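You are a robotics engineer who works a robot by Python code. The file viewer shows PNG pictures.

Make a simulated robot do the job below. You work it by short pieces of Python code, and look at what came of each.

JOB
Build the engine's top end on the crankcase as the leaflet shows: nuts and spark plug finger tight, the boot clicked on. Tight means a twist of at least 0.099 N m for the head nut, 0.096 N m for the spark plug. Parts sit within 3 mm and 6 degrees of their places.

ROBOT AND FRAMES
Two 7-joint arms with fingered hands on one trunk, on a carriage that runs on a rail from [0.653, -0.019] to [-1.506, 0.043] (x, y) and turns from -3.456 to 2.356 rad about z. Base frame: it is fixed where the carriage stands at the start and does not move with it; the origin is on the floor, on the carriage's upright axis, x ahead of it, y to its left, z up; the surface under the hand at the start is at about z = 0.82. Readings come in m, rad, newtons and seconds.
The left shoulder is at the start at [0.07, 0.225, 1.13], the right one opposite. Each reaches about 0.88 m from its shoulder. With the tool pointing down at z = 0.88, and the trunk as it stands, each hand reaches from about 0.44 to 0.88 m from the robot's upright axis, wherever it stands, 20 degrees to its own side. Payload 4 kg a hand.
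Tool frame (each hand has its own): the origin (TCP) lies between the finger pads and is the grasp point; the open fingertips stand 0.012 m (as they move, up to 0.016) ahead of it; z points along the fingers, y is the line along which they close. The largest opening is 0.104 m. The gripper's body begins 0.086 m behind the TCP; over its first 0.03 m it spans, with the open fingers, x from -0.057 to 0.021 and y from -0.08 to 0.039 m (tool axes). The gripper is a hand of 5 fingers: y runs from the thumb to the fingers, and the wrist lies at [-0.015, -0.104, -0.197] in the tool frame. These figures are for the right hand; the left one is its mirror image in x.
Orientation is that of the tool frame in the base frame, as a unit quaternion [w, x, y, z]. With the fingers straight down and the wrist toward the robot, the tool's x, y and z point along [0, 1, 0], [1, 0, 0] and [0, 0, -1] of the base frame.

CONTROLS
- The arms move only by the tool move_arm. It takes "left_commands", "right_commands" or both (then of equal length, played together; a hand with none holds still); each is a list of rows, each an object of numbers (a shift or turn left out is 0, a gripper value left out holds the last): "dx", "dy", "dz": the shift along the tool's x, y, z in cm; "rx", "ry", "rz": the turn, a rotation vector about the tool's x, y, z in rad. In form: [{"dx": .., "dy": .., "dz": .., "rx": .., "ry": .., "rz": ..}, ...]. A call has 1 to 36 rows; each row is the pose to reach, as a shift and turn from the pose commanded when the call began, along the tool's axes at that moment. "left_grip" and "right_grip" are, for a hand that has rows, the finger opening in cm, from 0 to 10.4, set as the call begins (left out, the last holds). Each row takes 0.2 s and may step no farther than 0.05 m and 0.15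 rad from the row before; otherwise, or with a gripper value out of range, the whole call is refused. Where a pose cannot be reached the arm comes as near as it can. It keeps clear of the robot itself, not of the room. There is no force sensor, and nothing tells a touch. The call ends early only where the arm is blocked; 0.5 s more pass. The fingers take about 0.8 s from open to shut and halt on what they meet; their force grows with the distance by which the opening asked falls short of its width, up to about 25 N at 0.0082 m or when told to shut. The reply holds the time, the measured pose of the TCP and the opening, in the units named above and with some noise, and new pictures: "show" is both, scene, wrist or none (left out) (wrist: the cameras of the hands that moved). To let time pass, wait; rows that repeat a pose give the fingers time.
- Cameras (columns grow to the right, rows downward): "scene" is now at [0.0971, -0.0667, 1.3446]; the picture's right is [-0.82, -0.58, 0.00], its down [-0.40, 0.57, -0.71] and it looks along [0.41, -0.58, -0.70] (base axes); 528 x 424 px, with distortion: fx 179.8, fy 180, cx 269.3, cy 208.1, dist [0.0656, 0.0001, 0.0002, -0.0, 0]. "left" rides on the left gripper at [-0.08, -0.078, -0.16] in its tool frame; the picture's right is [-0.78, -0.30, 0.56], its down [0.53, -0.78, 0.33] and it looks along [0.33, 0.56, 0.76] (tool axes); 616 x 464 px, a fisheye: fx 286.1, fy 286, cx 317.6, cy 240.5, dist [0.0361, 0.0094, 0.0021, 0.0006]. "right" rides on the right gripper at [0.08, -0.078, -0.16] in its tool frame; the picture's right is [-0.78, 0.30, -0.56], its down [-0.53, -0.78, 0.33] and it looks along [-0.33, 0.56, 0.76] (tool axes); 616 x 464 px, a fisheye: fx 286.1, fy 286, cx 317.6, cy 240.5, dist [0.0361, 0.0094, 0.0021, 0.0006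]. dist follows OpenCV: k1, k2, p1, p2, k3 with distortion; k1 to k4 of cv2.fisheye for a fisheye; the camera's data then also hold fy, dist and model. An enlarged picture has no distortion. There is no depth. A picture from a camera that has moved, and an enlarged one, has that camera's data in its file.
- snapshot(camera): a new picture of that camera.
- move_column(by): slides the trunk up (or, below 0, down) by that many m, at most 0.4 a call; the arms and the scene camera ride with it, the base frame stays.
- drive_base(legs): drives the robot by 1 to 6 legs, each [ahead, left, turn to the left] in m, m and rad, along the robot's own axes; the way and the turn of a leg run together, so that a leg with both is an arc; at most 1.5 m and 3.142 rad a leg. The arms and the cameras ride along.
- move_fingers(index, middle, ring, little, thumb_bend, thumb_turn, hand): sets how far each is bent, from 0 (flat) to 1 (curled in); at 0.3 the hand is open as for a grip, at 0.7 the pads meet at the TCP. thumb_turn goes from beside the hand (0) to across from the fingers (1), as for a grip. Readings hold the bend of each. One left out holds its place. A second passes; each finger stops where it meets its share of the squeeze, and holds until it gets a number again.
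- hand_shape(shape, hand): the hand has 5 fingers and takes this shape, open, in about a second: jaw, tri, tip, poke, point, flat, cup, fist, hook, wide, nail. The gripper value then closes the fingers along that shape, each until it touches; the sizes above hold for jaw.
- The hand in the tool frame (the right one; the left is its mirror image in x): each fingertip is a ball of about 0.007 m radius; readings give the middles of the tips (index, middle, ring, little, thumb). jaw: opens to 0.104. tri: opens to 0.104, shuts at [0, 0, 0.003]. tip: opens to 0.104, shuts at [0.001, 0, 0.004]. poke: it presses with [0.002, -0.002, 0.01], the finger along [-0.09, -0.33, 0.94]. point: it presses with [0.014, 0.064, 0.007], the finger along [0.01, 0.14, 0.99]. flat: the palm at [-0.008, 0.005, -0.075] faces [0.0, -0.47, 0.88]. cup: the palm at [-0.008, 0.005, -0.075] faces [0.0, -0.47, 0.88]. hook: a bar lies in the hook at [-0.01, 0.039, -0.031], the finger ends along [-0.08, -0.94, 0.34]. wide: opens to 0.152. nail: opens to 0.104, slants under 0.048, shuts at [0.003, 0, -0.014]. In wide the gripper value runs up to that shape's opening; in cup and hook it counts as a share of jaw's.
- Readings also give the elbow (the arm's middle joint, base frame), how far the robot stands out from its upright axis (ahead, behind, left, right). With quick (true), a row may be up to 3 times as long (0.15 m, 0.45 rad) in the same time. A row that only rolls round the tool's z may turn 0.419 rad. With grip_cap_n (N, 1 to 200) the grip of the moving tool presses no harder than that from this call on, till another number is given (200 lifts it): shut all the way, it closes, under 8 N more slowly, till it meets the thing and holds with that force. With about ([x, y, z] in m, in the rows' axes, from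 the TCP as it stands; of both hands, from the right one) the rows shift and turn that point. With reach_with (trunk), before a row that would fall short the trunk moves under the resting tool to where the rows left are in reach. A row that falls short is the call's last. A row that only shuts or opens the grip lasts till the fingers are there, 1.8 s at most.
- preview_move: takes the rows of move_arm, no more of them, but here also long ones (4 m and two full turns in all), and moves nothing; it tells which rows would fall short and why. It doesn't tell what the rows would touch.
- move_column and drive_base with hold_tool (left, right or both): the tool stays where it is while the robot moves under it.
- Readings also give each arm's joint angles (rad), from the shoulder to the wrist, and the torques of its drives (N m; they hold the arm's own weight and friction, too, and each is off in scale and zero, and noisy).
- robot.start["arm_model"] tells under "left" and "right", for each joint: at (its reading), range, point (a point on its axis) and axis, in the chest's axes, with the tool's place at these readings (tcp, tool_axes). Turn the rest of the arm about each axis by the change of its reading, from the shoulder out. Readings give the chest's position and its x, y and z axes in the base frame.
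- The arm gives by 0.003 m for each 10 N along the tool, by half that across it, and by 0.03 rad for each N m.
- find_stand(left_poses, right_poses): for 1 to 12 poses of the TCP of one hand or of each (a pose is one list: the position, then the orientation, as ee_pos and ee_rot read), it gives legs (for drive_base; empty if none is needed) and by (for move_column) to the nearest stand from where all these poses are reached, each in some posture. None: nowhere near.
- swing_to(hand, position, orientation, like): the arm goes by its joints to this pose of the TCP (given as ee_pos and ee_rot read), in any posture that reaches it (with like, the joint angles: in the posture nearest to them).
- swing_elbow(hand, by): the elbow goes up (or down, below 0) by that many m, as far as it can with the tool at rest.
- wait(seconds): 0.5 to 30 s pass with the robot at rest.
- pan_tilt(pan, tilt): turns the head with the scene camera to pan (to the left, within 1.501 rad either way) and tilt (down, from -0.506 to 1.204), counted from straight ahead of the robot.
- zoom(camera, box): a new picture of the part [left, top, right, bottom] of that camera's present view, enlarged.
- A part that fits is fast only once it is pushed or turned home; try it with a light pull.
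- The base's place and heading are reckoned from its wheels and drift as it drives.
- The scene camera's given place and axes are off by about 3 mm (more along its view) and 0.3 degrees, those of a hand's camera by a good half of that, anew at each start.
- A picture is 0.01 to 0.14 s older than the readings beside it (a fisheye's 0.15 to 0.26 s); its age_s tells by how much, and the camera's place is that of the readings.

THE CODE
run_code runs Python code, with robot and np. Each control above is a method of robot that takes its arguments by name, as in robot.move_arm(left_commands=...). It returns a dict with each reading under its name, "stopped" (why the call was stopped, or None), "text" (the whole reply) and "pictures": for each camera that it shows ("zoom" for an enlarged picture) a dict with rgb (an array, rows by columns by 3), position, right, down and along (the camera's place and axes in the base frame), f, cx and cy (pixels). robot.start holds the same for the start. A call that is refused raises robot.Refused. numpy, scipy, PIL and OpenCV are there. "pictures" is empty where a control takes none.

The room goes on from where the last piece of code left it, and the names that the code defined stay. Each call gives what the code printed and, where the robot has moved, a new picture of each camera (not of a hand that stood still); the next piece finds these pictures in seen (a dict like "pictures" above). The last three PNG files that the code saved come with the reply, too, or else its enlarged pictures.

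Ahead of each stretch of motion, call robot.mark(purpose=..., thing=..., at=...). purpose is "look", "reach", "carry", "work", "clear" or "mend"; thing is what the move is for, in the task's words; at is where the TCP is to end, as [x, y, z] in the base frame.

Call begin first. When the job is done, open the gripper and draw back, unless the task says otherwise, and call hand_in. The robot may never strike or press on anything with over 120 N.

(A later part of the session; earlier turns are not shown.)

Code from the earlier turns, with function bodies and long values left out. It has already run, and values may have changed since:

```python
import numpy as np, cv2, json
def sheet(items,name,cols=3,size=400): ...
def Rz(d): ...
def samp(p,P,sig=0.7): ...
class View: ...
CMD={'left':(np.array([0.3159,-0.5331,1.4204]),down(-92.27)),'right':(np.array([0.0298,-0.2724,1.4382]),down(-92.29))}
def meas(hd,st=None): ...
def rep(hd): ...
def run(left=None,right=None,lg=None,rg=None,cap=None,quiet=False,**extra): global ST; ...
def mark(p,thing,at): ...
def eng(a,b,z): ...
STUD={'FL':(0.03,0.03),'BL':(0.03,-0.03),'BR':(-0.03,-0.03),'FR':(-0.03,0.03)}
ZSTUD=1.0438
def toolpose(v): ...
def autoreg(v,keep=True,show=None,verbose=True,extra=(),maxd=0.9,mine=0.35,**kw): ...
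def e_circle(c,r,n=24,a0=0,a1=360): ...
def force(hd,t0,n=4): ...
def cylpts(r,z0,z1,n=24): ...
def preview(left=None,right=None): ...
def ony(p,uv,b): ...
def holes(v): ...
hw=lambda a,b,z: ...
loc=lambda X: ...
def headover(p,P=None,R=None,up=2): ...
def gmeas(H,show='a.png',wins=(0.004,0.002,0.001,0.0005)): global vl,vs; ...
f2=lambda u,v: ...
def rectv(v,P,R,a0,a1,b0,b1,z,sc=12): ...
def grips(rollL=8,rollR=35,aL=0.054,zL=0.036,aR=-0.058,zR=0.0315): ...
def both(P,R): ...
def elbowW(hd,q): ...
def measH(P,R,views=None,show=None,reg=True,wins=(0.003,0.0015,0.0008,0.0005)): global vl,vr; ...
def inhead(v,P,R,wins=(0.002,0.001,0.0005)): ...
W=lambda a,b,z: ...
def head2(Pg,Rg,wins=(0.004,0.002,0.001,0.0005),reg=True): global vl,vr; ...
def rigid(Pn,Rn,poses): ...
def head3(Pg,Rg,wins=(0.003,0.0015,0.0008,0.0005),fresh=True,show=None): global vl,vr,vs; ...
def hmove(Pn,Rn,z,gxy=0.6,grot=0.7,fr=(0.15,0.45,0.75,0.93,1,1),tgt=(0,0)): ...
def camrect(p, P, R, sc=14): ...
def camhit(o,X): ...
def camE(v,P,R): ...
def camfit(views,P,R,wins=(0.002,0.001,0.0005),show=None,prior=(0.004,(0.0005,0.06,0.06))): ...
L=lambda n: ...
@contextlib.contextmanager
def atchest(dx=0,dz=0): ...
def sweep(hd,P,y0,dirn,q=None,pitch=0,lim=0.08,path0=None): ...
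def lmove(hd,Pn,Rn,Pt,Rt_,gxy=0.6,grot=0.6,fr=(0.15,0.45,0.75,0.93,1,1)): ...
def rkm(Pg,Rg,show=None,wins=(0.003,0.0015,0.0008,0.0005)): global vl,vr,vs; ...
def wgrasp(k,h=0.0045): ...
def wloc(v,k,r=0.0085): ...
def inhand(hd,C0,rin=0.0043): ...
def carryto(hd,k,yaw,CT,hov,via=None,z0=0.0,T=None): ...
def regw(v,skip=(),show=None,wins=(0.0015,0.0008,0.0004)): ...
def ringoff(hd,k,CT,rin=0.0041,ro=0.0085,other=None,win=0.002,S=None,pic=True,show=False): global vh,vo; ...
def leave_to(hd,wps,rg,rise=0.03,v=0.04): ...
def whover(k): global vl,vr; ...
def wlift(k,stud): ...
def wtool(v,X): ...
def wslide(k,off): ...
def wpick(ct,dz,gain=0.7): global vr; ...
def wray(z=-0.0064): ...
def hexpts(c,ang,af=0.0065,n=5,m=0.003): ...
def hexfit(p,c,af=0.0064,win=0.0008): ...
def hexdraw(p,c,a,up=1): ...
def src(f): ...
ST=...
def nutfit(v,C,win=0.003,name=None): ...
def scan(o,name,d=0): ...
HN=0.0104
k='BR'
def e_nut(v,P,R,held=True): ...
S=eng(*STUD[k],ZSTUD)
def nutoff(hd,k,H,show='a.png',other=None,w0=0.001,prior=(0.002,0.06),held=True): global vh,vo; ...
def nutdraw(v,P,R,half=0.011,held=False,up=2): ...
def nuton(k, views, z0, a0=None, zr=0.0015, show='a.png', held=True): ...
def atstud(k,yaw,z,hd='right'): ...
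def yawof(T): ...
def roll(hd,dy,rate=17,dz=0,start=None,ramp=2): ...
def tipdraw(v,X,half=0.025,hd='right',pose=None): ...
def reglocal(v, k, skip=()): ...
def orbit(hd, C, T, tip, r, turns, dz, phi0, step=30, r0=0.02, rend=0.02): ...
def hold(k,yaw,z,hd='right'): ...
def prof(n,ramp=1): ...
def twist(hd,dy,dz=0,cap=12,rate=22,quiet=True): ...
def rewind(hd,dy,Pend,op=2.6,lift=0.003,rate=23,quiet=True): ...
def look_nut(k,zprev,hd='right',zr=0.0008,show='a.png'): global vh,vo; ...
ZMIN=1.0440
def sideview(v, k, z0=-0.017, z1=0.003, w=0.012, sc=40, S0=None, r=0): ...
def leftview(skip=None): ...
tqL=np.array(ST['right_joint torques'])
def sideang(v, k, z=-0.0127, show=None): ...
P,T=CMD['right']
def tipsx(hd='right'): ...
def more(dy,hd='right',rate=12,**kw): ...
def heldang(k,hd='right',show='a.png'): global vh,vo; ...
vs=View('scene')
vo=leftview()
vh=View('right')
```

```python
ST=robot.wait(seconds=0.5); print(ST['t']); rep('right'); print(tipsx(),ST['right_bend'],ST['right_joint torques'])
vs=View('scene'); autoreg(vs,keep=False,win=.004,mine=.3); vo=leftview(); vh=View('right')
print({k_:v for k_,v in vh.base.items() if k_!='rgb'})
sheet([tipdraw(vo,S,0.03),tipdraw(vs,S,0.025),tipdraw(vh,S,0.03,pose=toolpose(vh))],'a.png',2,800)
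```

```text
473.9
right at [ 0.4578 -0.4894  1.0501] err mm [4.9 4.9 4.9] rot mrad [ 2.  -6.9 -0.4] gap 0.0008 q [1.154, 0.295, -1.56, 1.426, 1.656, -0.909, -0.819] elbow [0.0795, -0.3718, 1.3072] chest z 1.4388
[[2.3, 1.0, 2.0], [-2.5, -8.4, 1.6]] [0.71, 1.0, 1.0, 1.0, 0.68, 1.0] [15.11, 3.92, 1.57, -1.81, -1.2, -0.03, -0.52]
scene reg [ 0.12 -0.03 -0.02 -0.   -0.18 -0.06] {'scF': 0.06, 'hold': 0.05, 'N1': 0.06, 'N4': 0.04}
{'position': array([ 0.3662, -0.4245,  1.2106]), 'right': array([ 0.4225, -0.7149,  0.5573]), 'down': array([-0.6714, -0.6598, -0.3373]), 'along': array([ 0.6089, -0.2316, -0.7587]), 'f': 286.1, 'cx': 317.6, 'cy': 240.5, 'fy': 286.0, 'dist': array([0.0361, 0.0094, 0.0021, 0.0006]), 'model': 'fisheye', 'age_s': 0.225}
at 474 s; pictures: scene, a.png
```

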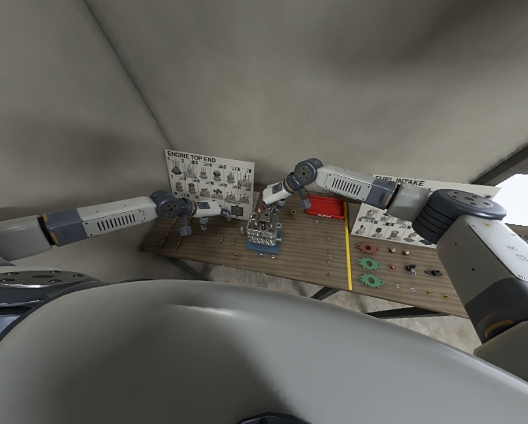

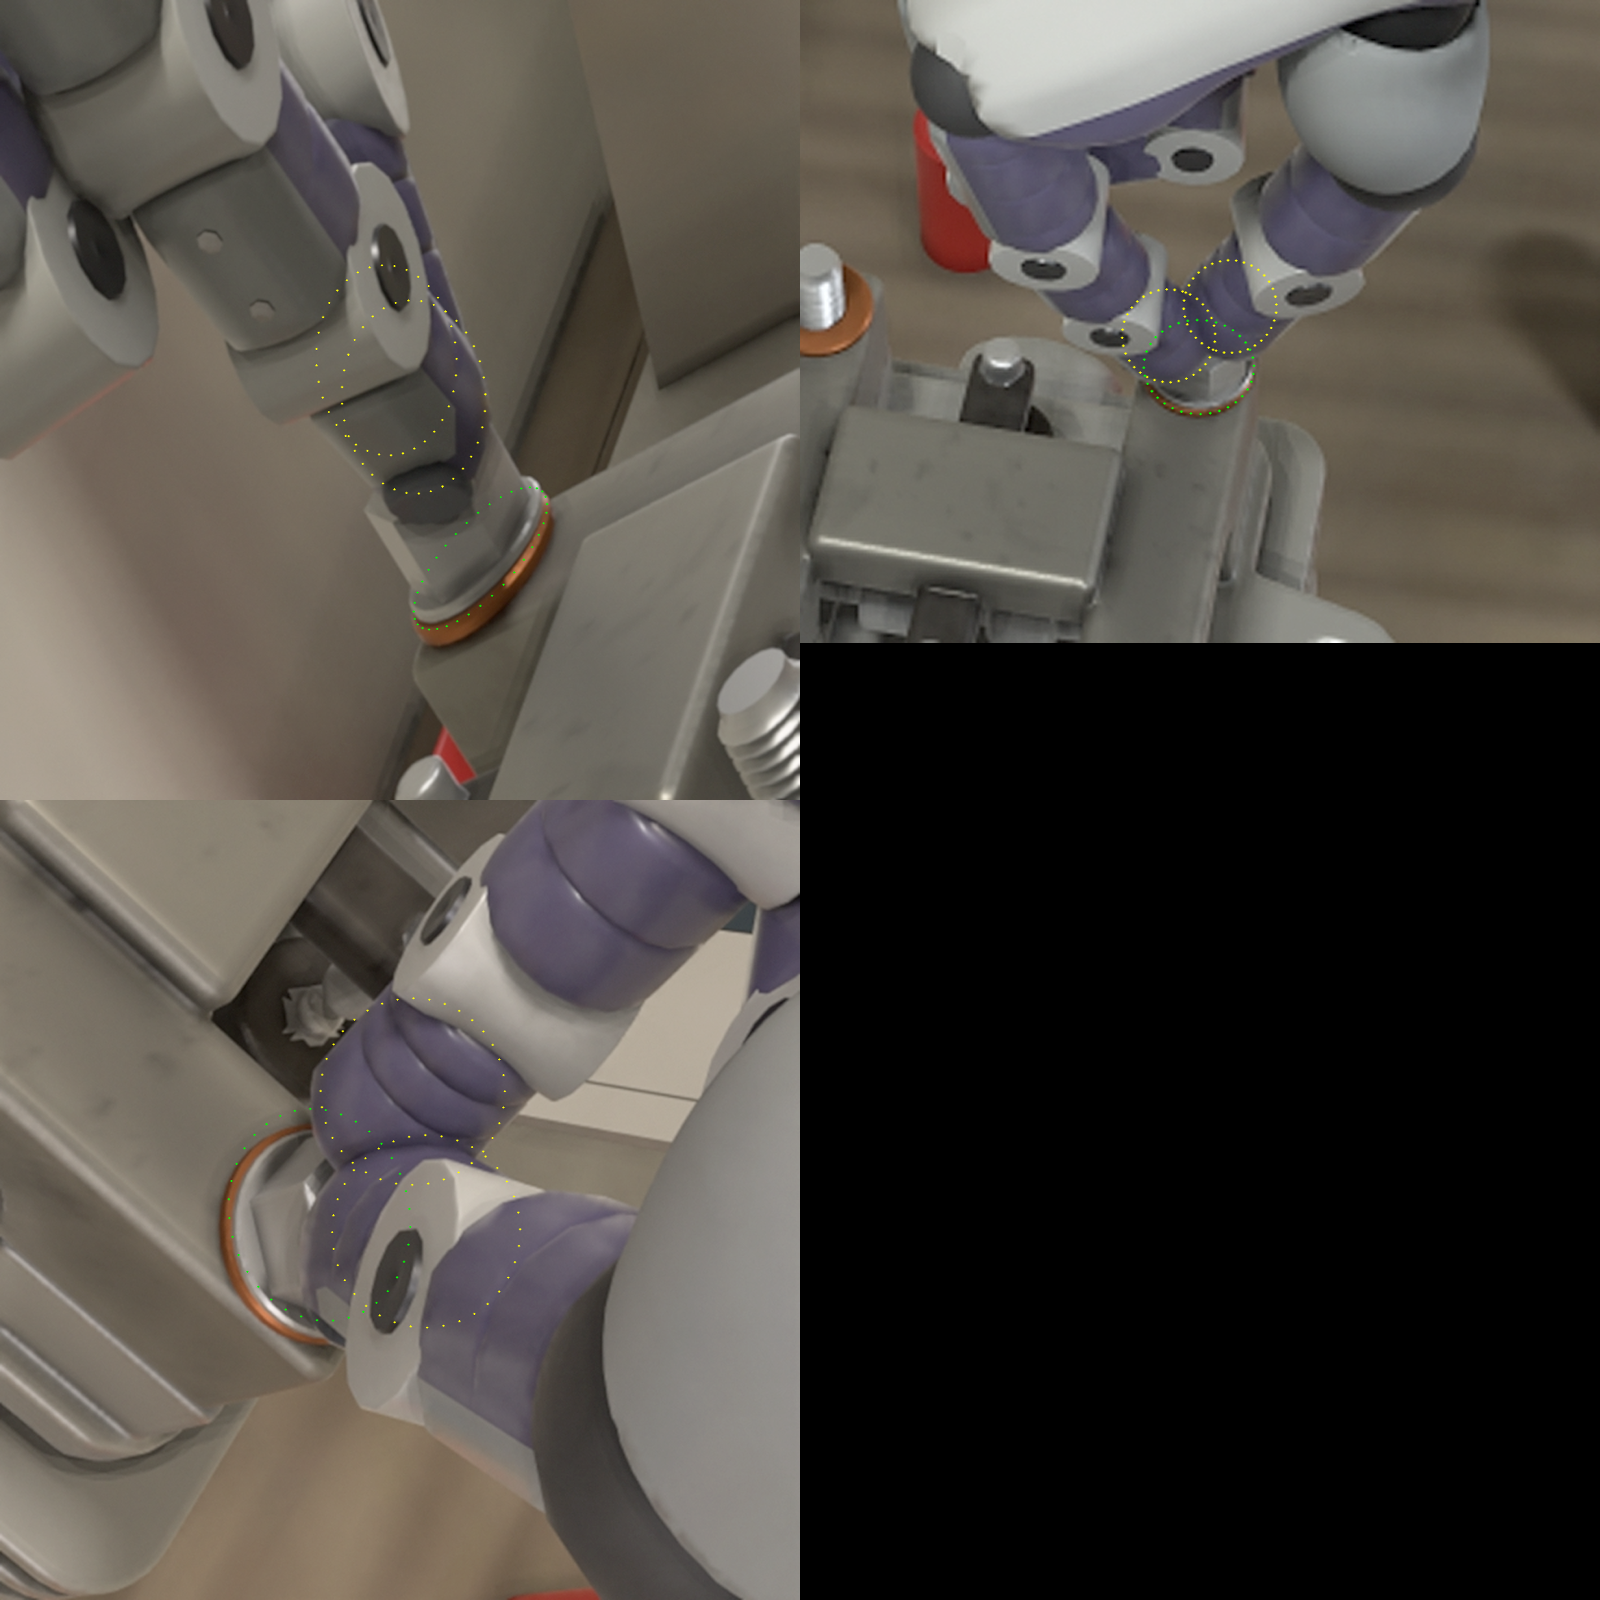

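```python
P,T=CMD['right']
mark('mend','head nut',P)
run(right=[(P+[0,0,0.004],T),(P+[0,0,0.003],T),(P+[0,0,0.0005],T),(P+[0,0,0.0005],T)],rg=2.4,cap=200); print(tipsx())
zn,an=look_nut(k,ZSTUD-0.013,zr=0.0004,show=None); heldang(k)
```

```text
t 475.2
right at [ 0.4544 -0.4938  1.0424] err mm [ 1.5  0.5 -3.3] rot mrad [ 2.8  0.2 -3.2] gap 0.0263 q [1.143, 0.295, -1.562, 1.414, 1.651, -0.908, -0.831] elbow [0.082, -0.3734, 1.3031] chest z 1.4396
  > right joints allow a turn about the tool's z of: [3.491, -2.269]
[[0.0, 20.6, 3.9], [-0.2, -20.0, 3.3]]
nut BR grid 0.329 30.0 -13.3 fit [ -0.44  -0.09 -13.4 ] angle 27.4 tilt [ 0.4 -0. ]
    nut in tool [ 1.09 -2.42 -1.41] angle by hand cam 19.4
   nut angle 20.0 0.33 side 20.5 0.35 hand leads by (mod 60) 10.2 stud in tool [-0.6 -0.7 -0.7]
at 475 s; pictures: scene, right, a.png
```

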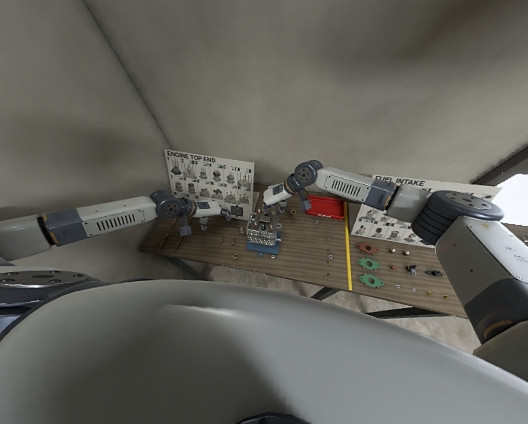

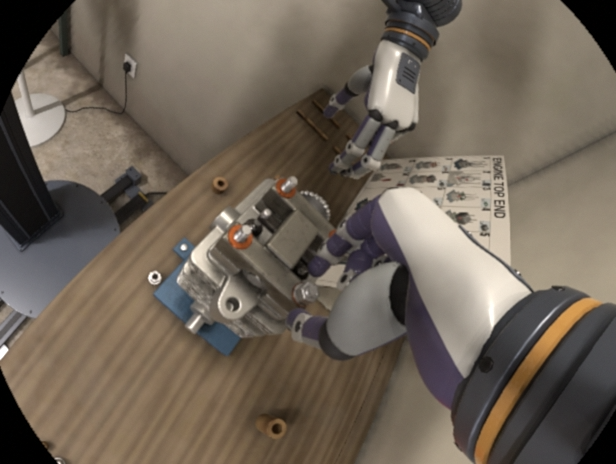

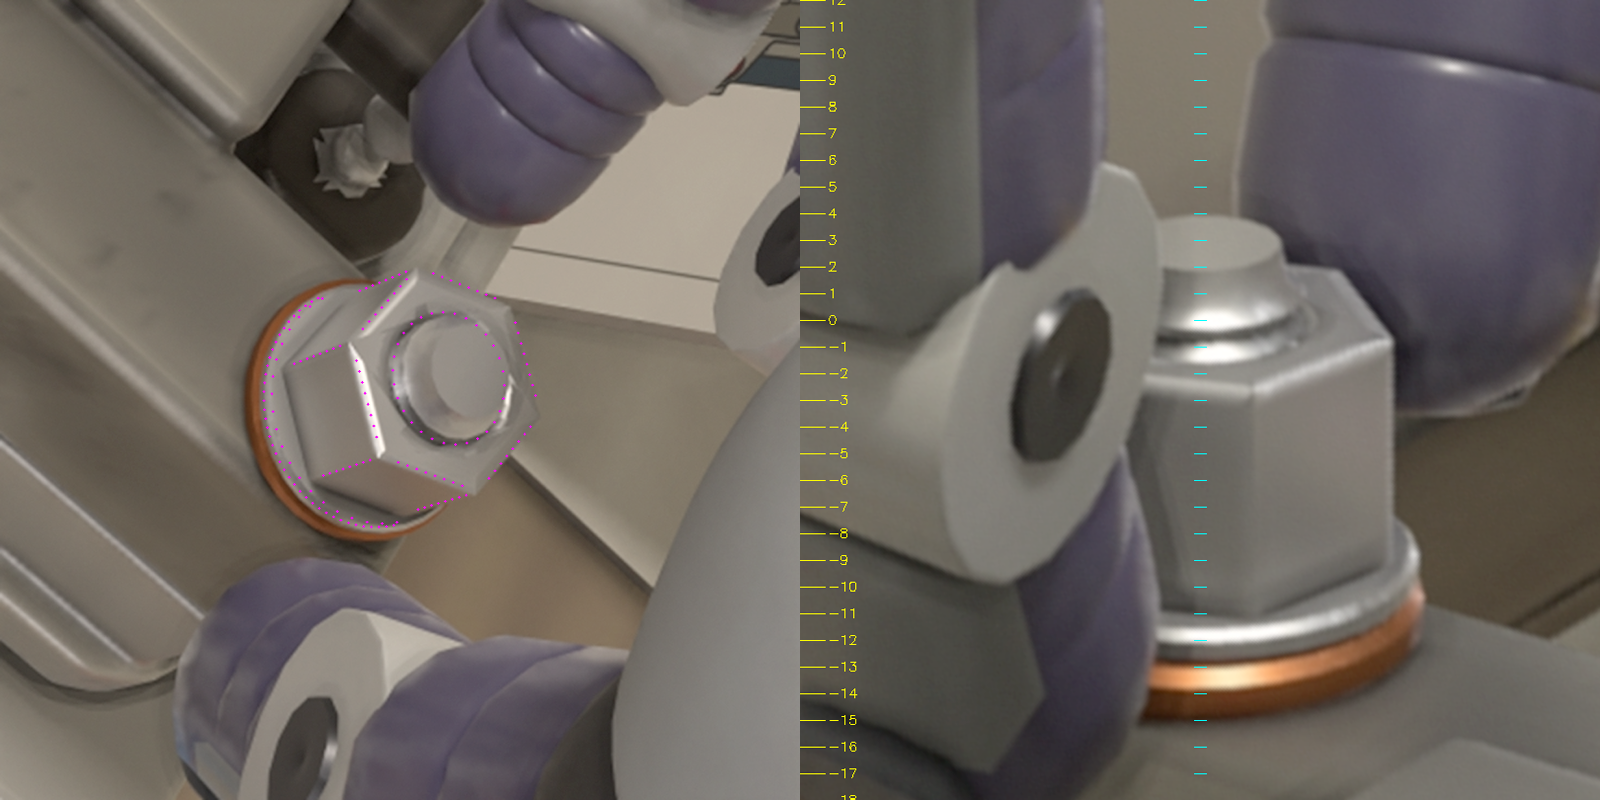

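```python
mark('work','head nut',CMD['right'][0])
P,T=CMD['right']
run(right=[(P,T)],rg=1.0,cap=200,quiet=True); print(ST['t'],ST['right_finger_gap'],tipsx(),meas('right')[0]); heldang(k,show=None)
more(-12); heldang(k)
```

```text
476.8 0.0108 [[2.3, 6.9, 1.7], [-0.7, -10.1, 2.4]] [ 0.4539 -0.4931  1.043 ]
   nut angle 4.0 0.22 side 28.0 0.28 hand leads by (mod 60) -5.9 stud in tool [ 1.5 -2.3 -1.4]
yaw -2.0 t 477.6 gap 0.0091 tips [[1.8, 9.4, 3.4], [0.0, -9.9, 3.3]] hand off (tool) [2.3 1.6 2.9] tq [0.15, 0.58, 0.01] bend [0.69, 0.98, 0.99, 1.0, 0.67, 1.0]
   nut angle 18.0 0.24 side 23.5 0.31 hand leads by (mod 60) 20.0 stud in tool [-1.2 -0.3 -1.1]
at 478 s; pictures: scene, right, a.png
```

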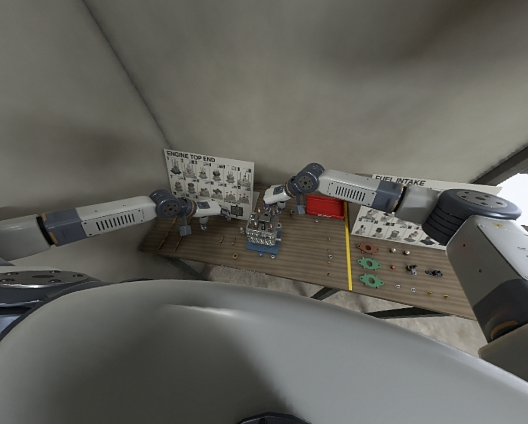

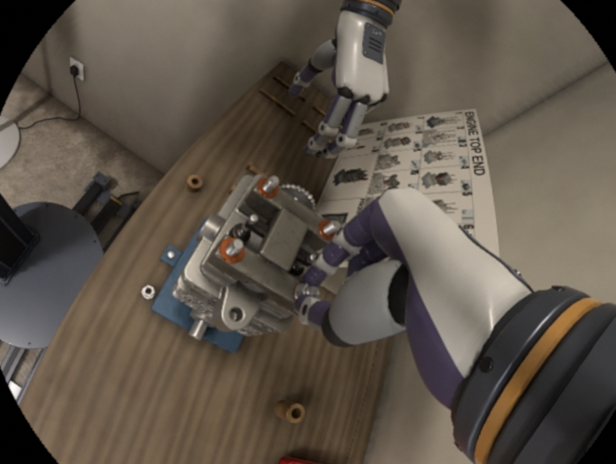

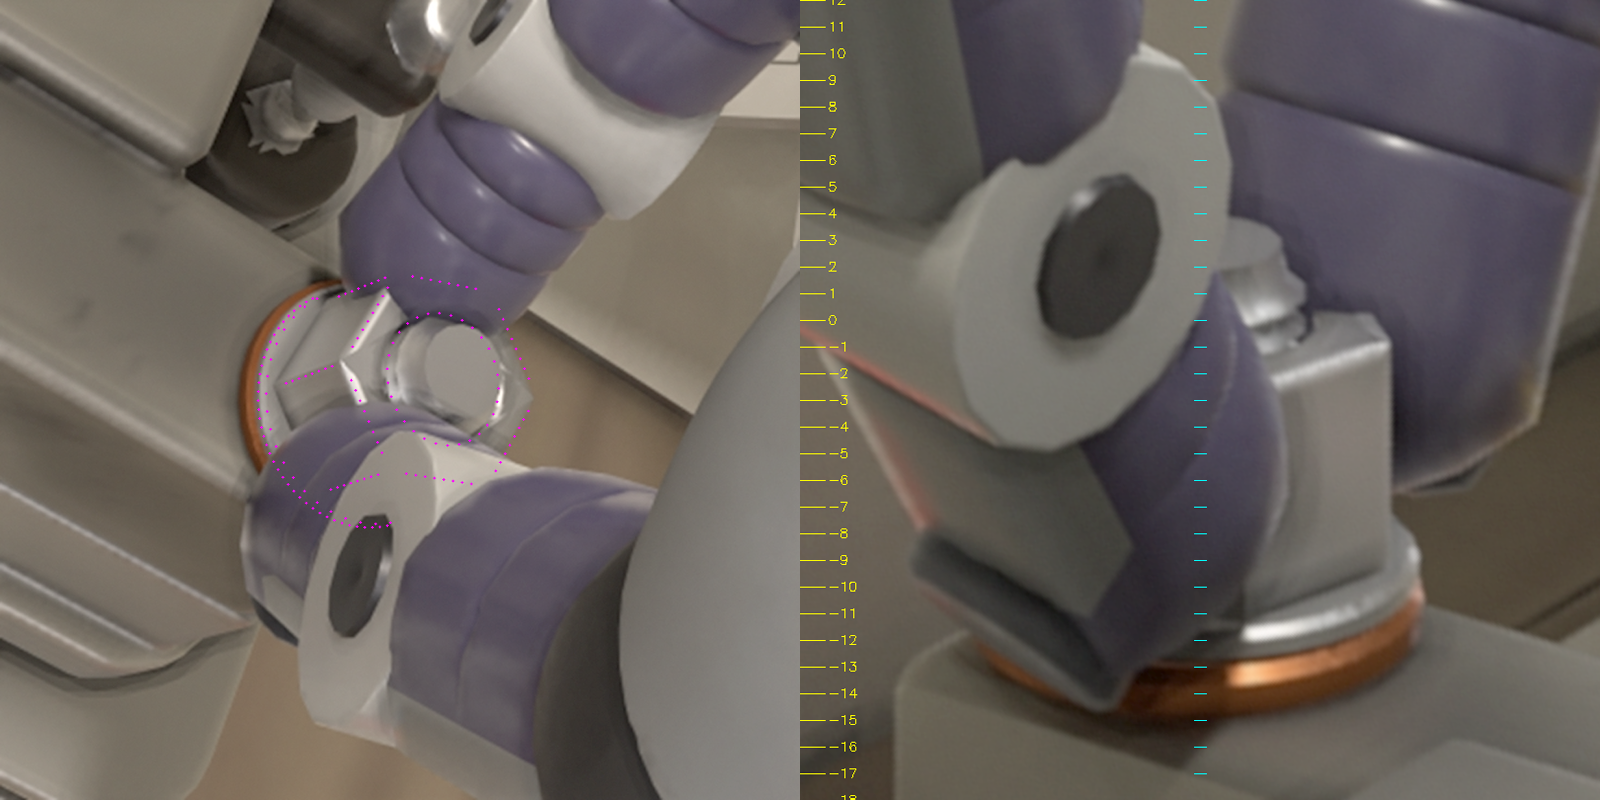

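```python
P,T=CMD['right']
run(right=[(P+[0,0,0.0012],T),(P+[0,0,0.0023],T),(P+[0,0,0.0023],T)],quiet=True); print(ST['t'],ST['right_finger_gap'],tipsx(),meas('right')[0],ST['right_bend']); heldang(k)
```

```text
478.8 0.0091 [[1.2, 10.3, 3.5], [0.0, -9.9, 3.3]] [ 0.4547 -0.4928  1.0445] [0.68, 0.96, 0.97, 0.98, 0.67, 1.0]
   nut angle 16.0 0.27 side 18.5 0.32 hand leads by (mod 60) 17.9 stud in tool [-1.6  0.4  2.7]
at 479 s; pictures: scene, a.png
```

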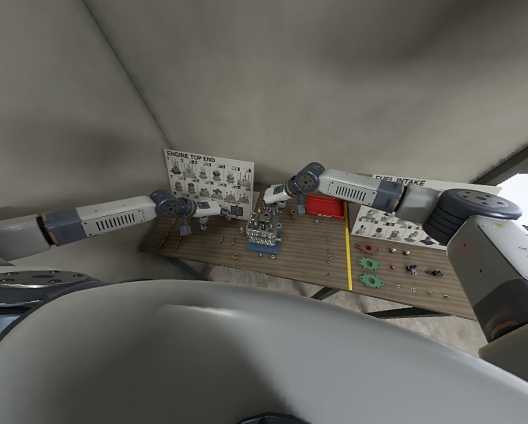

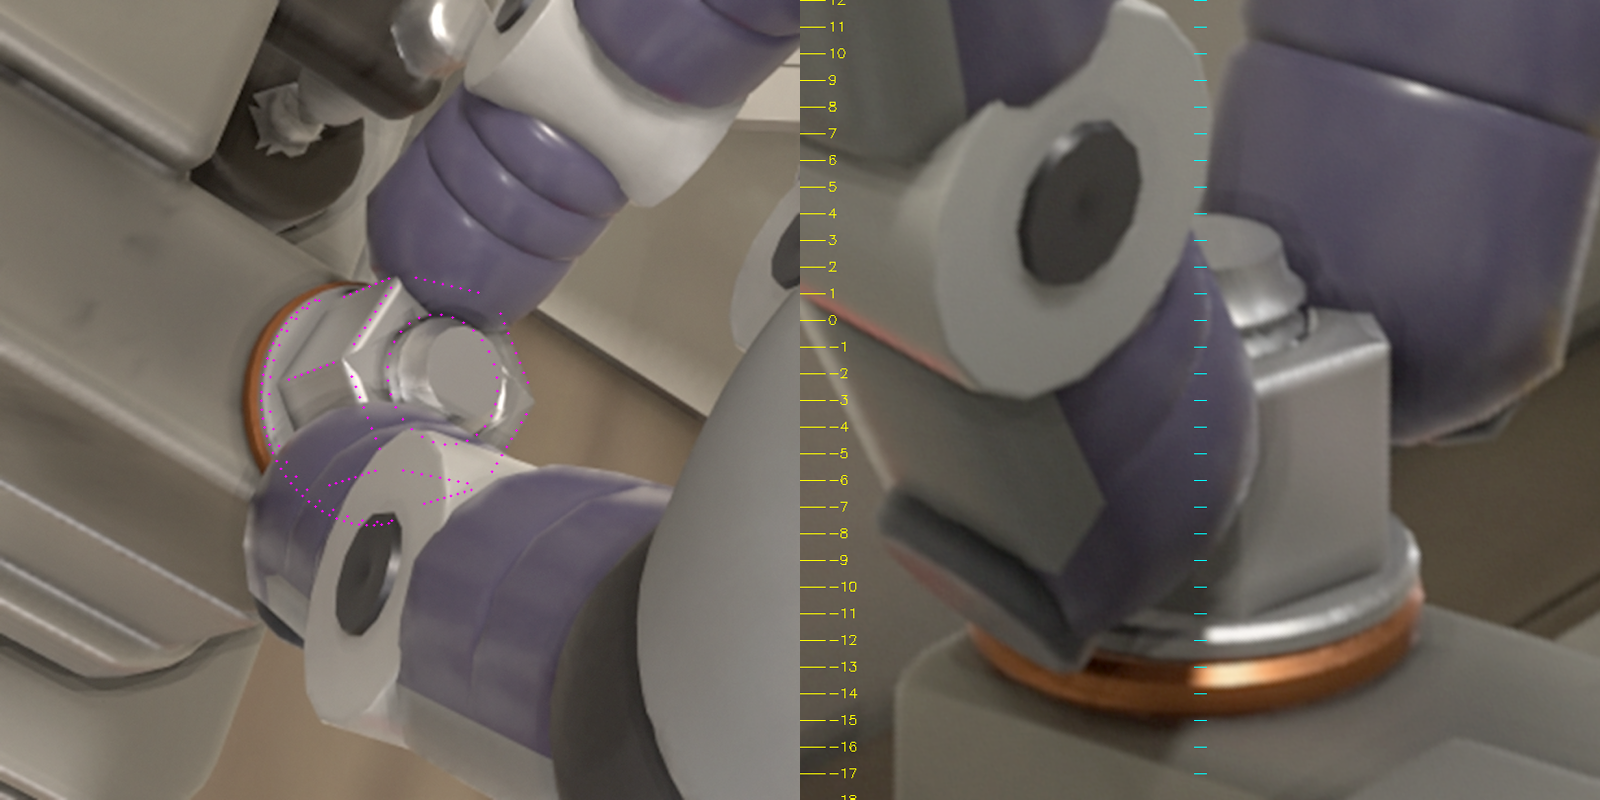

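```python
more(-14,rate=14,cap=15); heldang(k); print(meas('right')[0])
```

```text
yaw -16.0 t 480.4 gap 0.0091 tips [[0.7, 12.0, 3.7], [-0.3, -11.5, 2.3]] hand off (tool) [0.8 1.1 3.2] tq [0.0, 0.74, 0.01] bend [0.66, 0.94, 0.96, 0.97, 0.68, 1.0]
   nut angle 15.5 0.31 side 19.5 0.27 hand leads by (mod 60) 31.4 stud in tool [-0.4 -0.5  2.2]
[ 0.4541 -0.4938  1.0448]
at 480 s; pictures: scene, right, a.png
```

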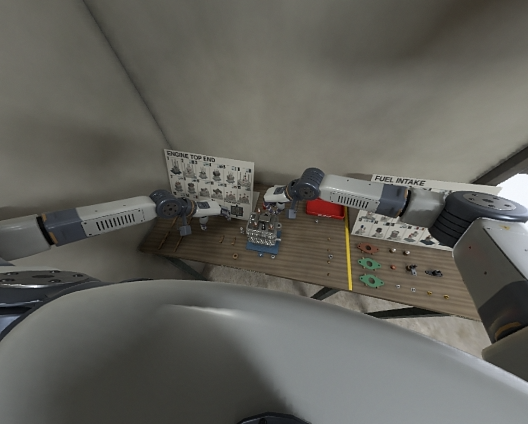

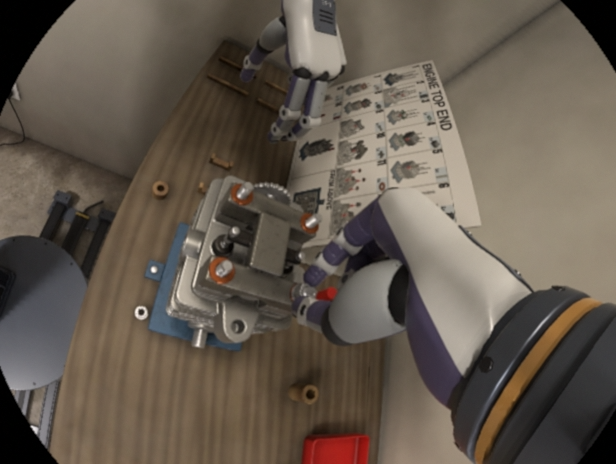

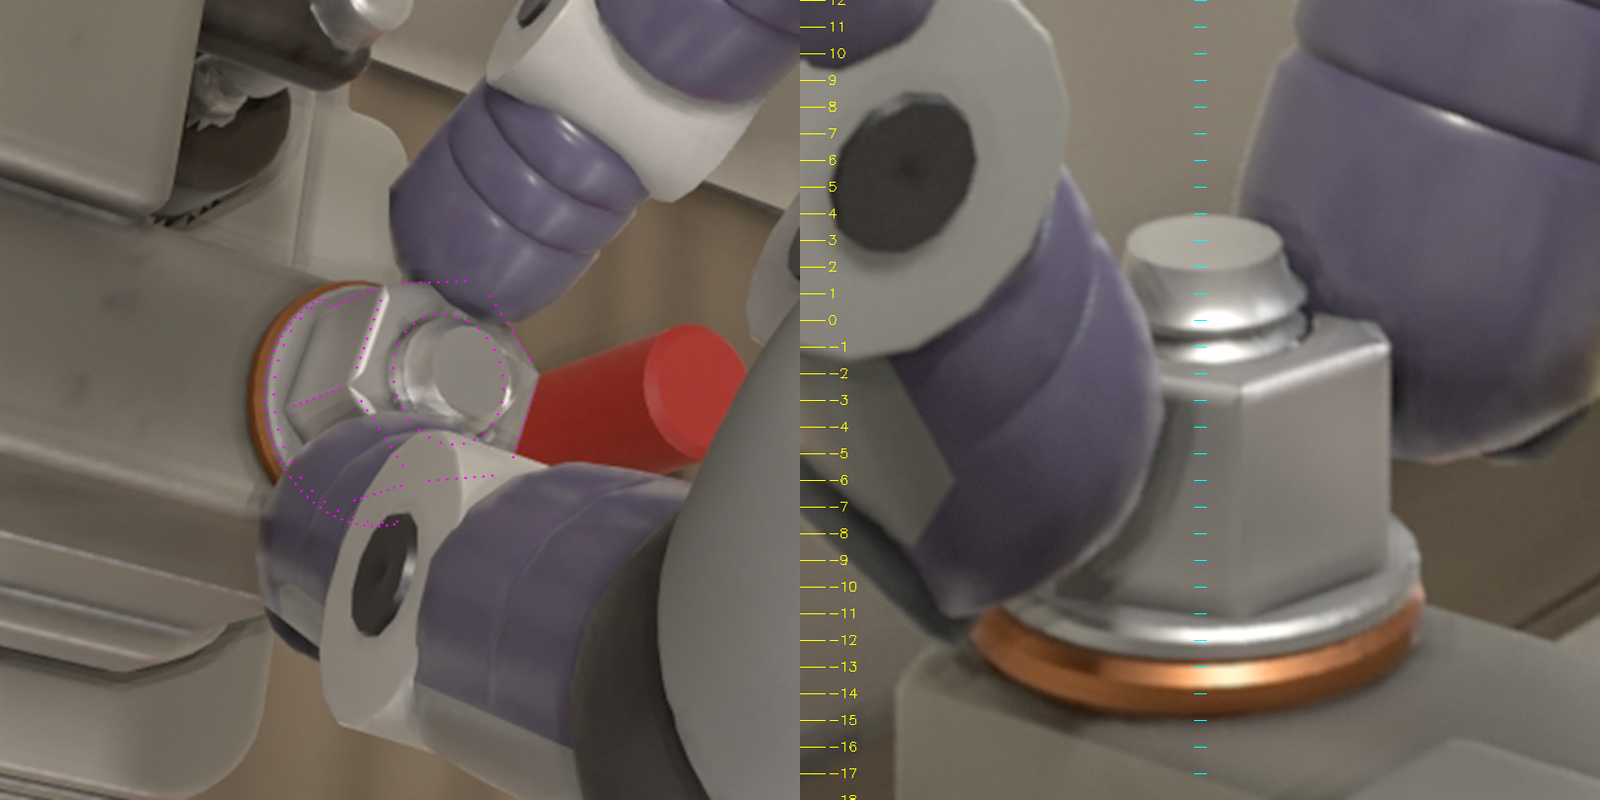

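```python
P,T=CMD['right']; tqa=np.array(ST['right_joint torques'])
run(right=[(P,T),(P,T@Rz(14)),(P,T@Rz(27))],rg=2.2,cap=200,quiet=True); print(ST['t'],tipsx(),ST['right_joint torques'][4:],tqa[4:]); a_=heldang(k,show=None)
P,T=CMD['right']
run(right=[(P,T)],rg=0,cap=15,quiet=True); print(ST['t'],ST['right_finger_gap'],tipsx(),ST['right_joint torques'][4:],meas('right')[0]); heldang(k,show=None)
more(-18,rate=18); heldang(k)
```

```text
482.1 [[0.2, 18.3, 4.4], [0.2, -19.0, 2.5]] [-0.24, 0.39, 0.08] [0.   0.74 0.01]
   nut angle 13.5 0.42 side 16.5 0.37 hand leads by (mod 60) -3.3 stud in tool [-0.3  0.3  1.7]
483.4 0.0122 [[4.7, 10.7, 4.1], [-0.2, -11.9, 2.1]] [0.09, 0.67, 0.12] [ 0.4533 -0.4947  1.045 ]
   nut angle 16.5 0.32 side 17.0 0.31 hand leads by (mod 60) -0.4 stud in tool [ 0.9 -0.5  1.5]
yaw -61.0 t 484.2 gap 0.0106 tips [[1.8, 9.3, 2.4], [-2.2, -12.0, 1.9]] hand off (tool) [0.7 0.3 3. ] tq [-0.32, 0.15, 0.15] bend [0.68, 0.99, 1.0, 1.0, 0.66, 1.0]
   nut angle 14.5 0.31 side 18.0 0.26 hand leads by (mod 60) 15.5 stud in tool [-1.  -0.5  2.7]
at 484 s; pictures: scene, right, a.png
```

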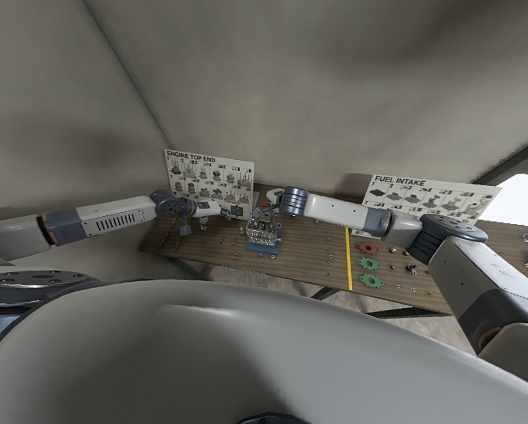

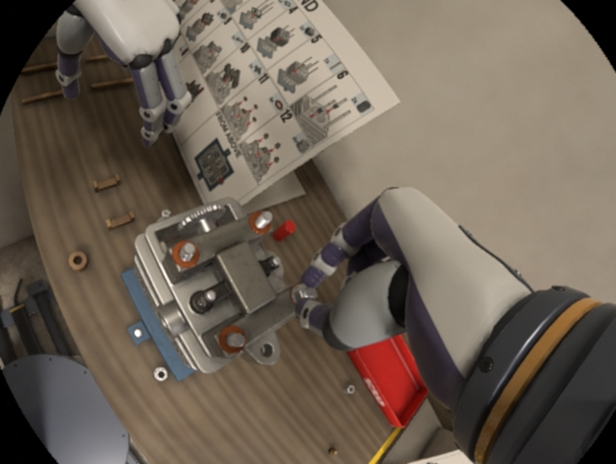

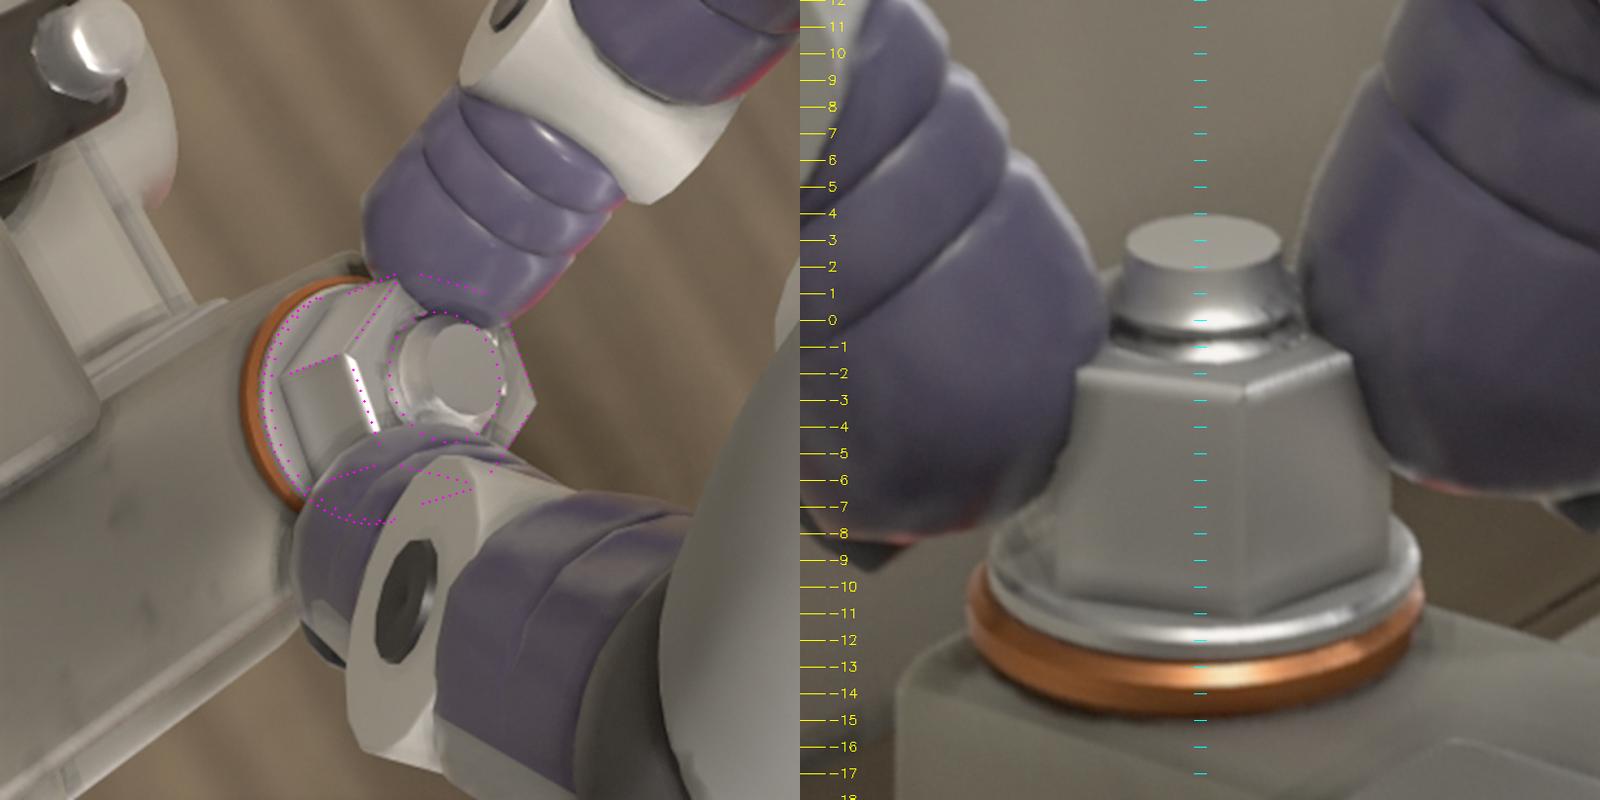

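```python
def more(dy,hd='right',rate=12,dz=0,**kw):
    P,T=CMD[hd]; n=max(1,int(np.ceil(abs(dy)/rate))); ok=run(**{hd:[(P+[0,0,dz*(i+1)/n],T@Rz(-dy*(i+1)/n)) for i in range(n)]},quiet=True,**kw)
    Pm,Tm=meas(hd); print('yaw',round(yawof(CMD[hd][1]),1),'t',ST['t'],'gap',ST[hd+'_finger_gap'],'tips',tipsx(hd),'hand off (tool)',np.round(Tm.T@(Pm-CMD[hd][0])*1000,1),'tq',ST[hd+'_joint torques'][4:],'bend',ST[hd+'_bend']); return ok
def fixzoom(hd='right'):
    b=[270,262,340,332] if hd=='right' else [285,262,355,332]
    return robot.zoom(camera=hd,box=b)['pictures']['zoom']['rgb']
Z=[fixzoom()]
more(-13,rate=13,dz=-0.0015); heldang(k); Z.append(fixzoom())
sheet(Z,'b.png',2,700)
```

```text
yaw -74.0 t 484.8 gap 0.0099 tips [[0.6, 10.1, 3.6], [-2.2, -12.0, 1.9]] hand off (tool) [ 1.2 -0.5  2.6] tq [-0.09, 0.13, 0.12] bend [0.67, 1.0, 1.0, 1.0, 0.66, 1.0]
   nut angle 0.0 0.32 side 7.0 0.33 hand leads by (mod 60) 13.8 stud in tool [ 0.4 -1.3  0.4]
at 485 s; pictures: scene, right, a.png, b.png
```

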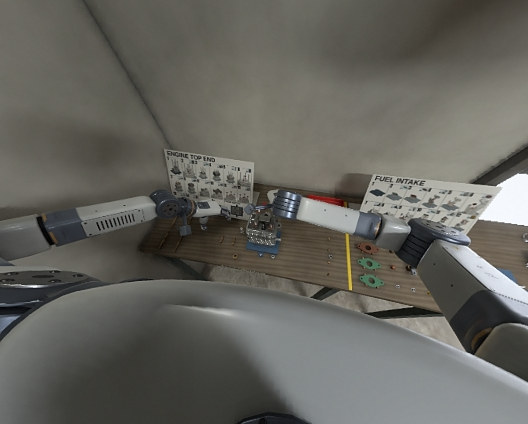

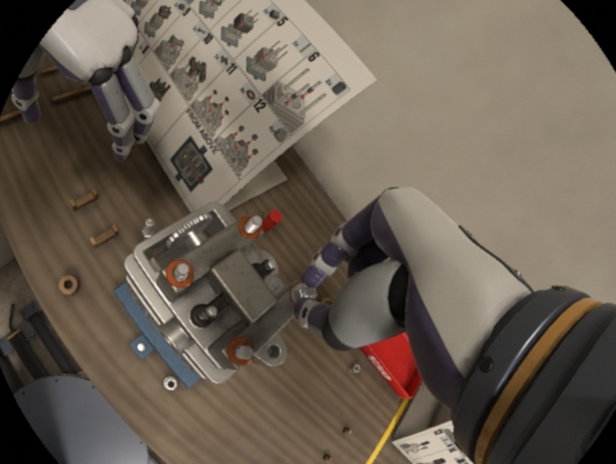

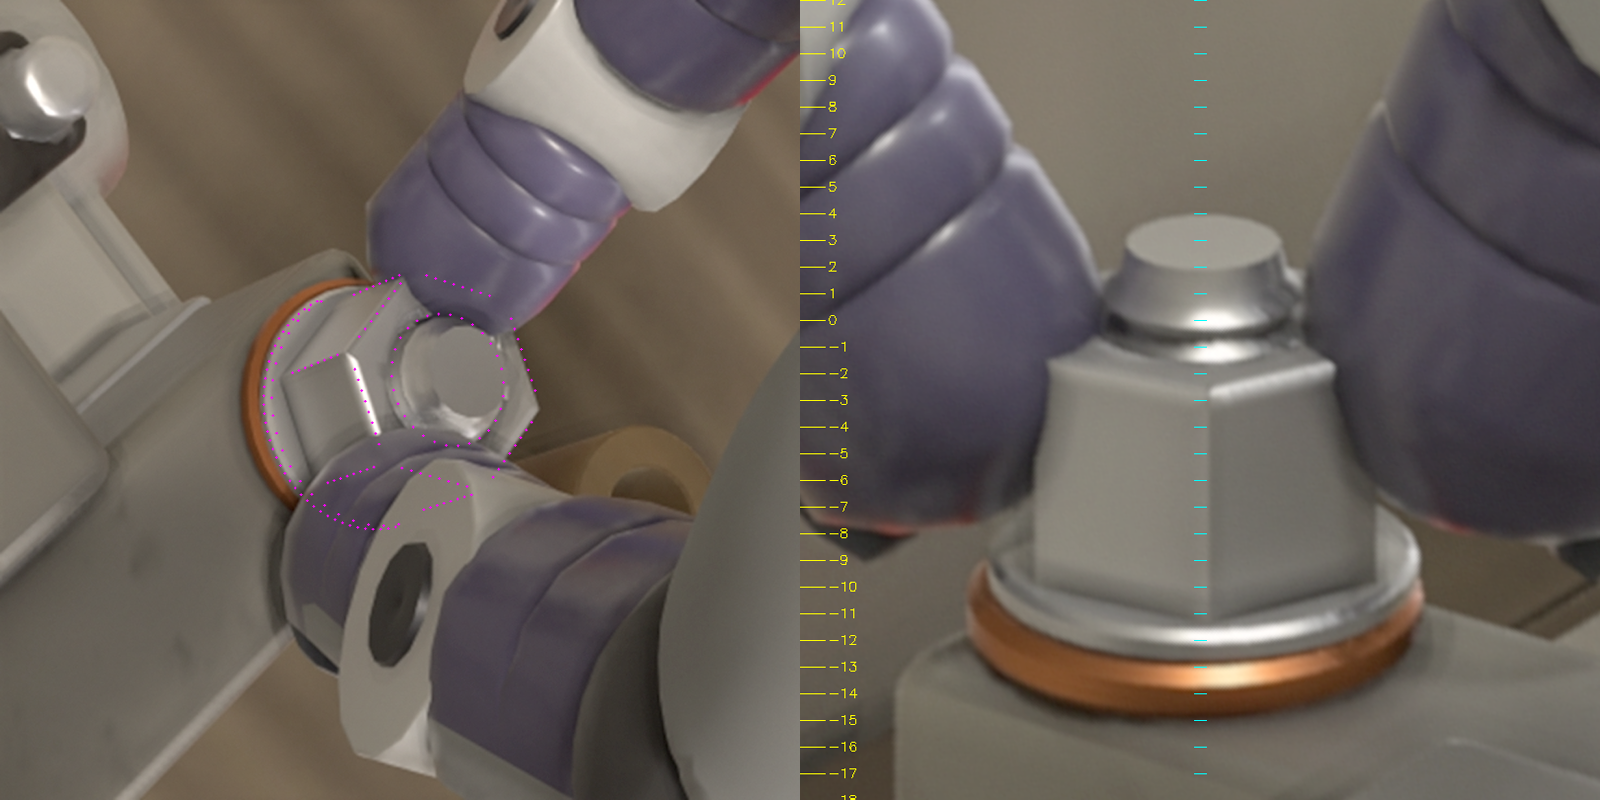

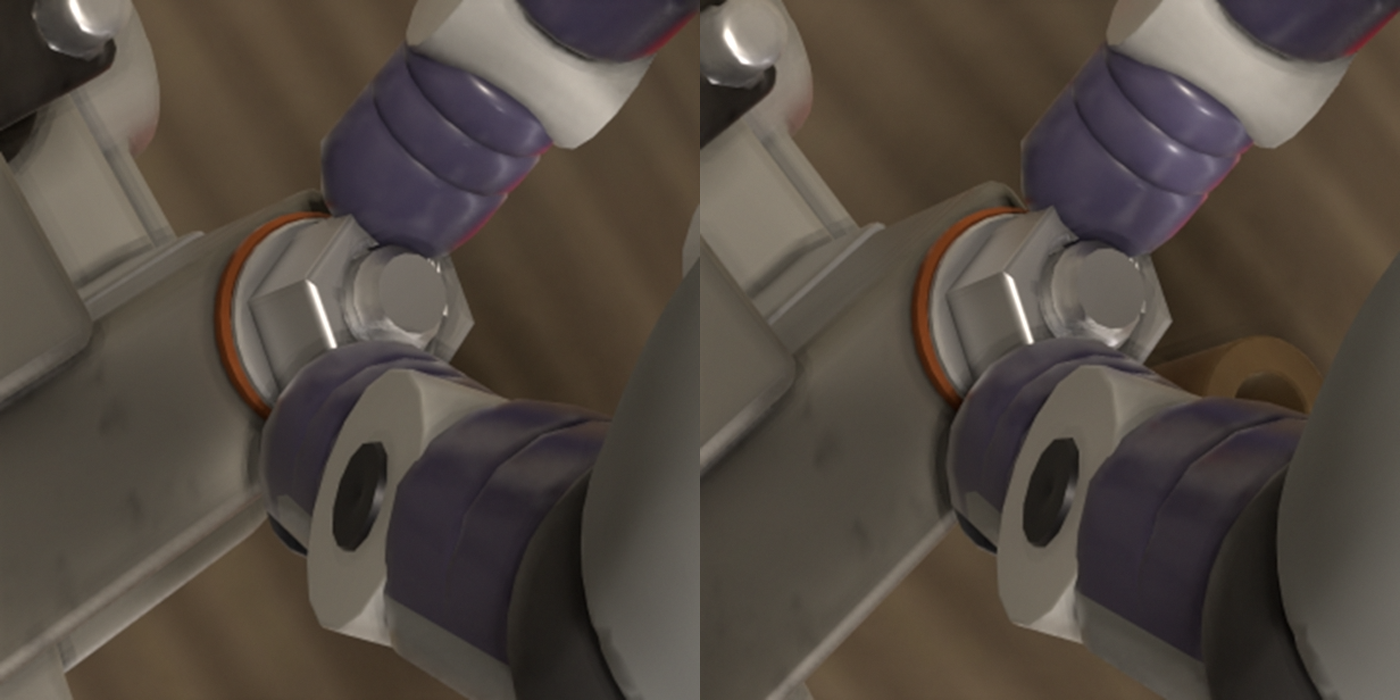

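```python
def edgeang(v,k,a0,win=14):
    # flats' angle from the upright edge nearest the side camera (sub-degree), searched near a0
    S0=eng(*STUD[k],ZSTUD); d=v.o-S0; ca=np.degrees(np.arctan2(d[1],d[0])); p=v.look(S0+[0,0,-0.007],0.012); A_=a0+np.arange(-win,win+.01,0.25); sc=[]
    zs=np.linspace(-0.0095,-0.0045,14)
    for a in A_:
        s=0
        for j in range(6):
            ps=(a+30+60*j-ca+180)%360-180
            if abs(ps)<42:
                t=np.radians(a+30+60*j); X=S0+np.c_[0.0074*np.cos(t)+0*zs,0.0074*np.sin(t)+0*zs,zs]; ex=np.array([-np.sin(np.radians(ca)),np.cos(np.radians(ca)),0])
                s=max(s,float(np.abs(samp(p,X+ex*0.00015,1.0)-samp(p,X-ex*0.00015,1.0)).mean()))
        sc.append(s)
    return A_[int(np.argmax(sc))],round(max(sc),1)
print(edgeang(vo,k,7))
more(-13,rate=13,dz=-0.0005); heldang(k,show=None); print(edgeang(vo,k,0))
more(-13,rate=13); heldang(k); print(edgeang(vo,k,-8)); Z.append(fixzoom()); sheet(Z[-2:],'b.png',2,700)
```

```text
(np.float64(7.25), 16.5)
yaw -87.0 t 485.5 gap 0.0095 tips [[0.6, 10.1, 3.6], [-1.1, -11.8, 2.2]] hand off (tool) [ 0.9 -0.8  2.3] tq [0.2, -0.21, 0.02] bend [0.67, 1.0, 1.0, 1.0, 0.66, 1.0]
   nut angle 44.5 0.29 side 48.0 0.33 hand leads by (mod 60) 11.4 stud in tool [-0.3 -1.   1. ]
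(np.float64(-12.25), 26.6)
yaw -100.0 t 486.2 gap 0.0094 tips [[0.6, 10.1, 3.6], [-0.1, -12.0, 1.4]] hand off (tool) [ 0.4 -0.8  2.4] tq [-0.14, -0.01, 0.19] bend [0.67, 1.0, 1.0, 1.0, 0.66, 1.0]
   nut angle 34.5 0.27 side 37.0 0.32 hand leads by (mod 60) 14.2 stud in tool [-0.  -0.7  1.2]
(np.float64(-22.0), 22.3)
at 486 s; pictures: scene, right, a.png, b.png
```

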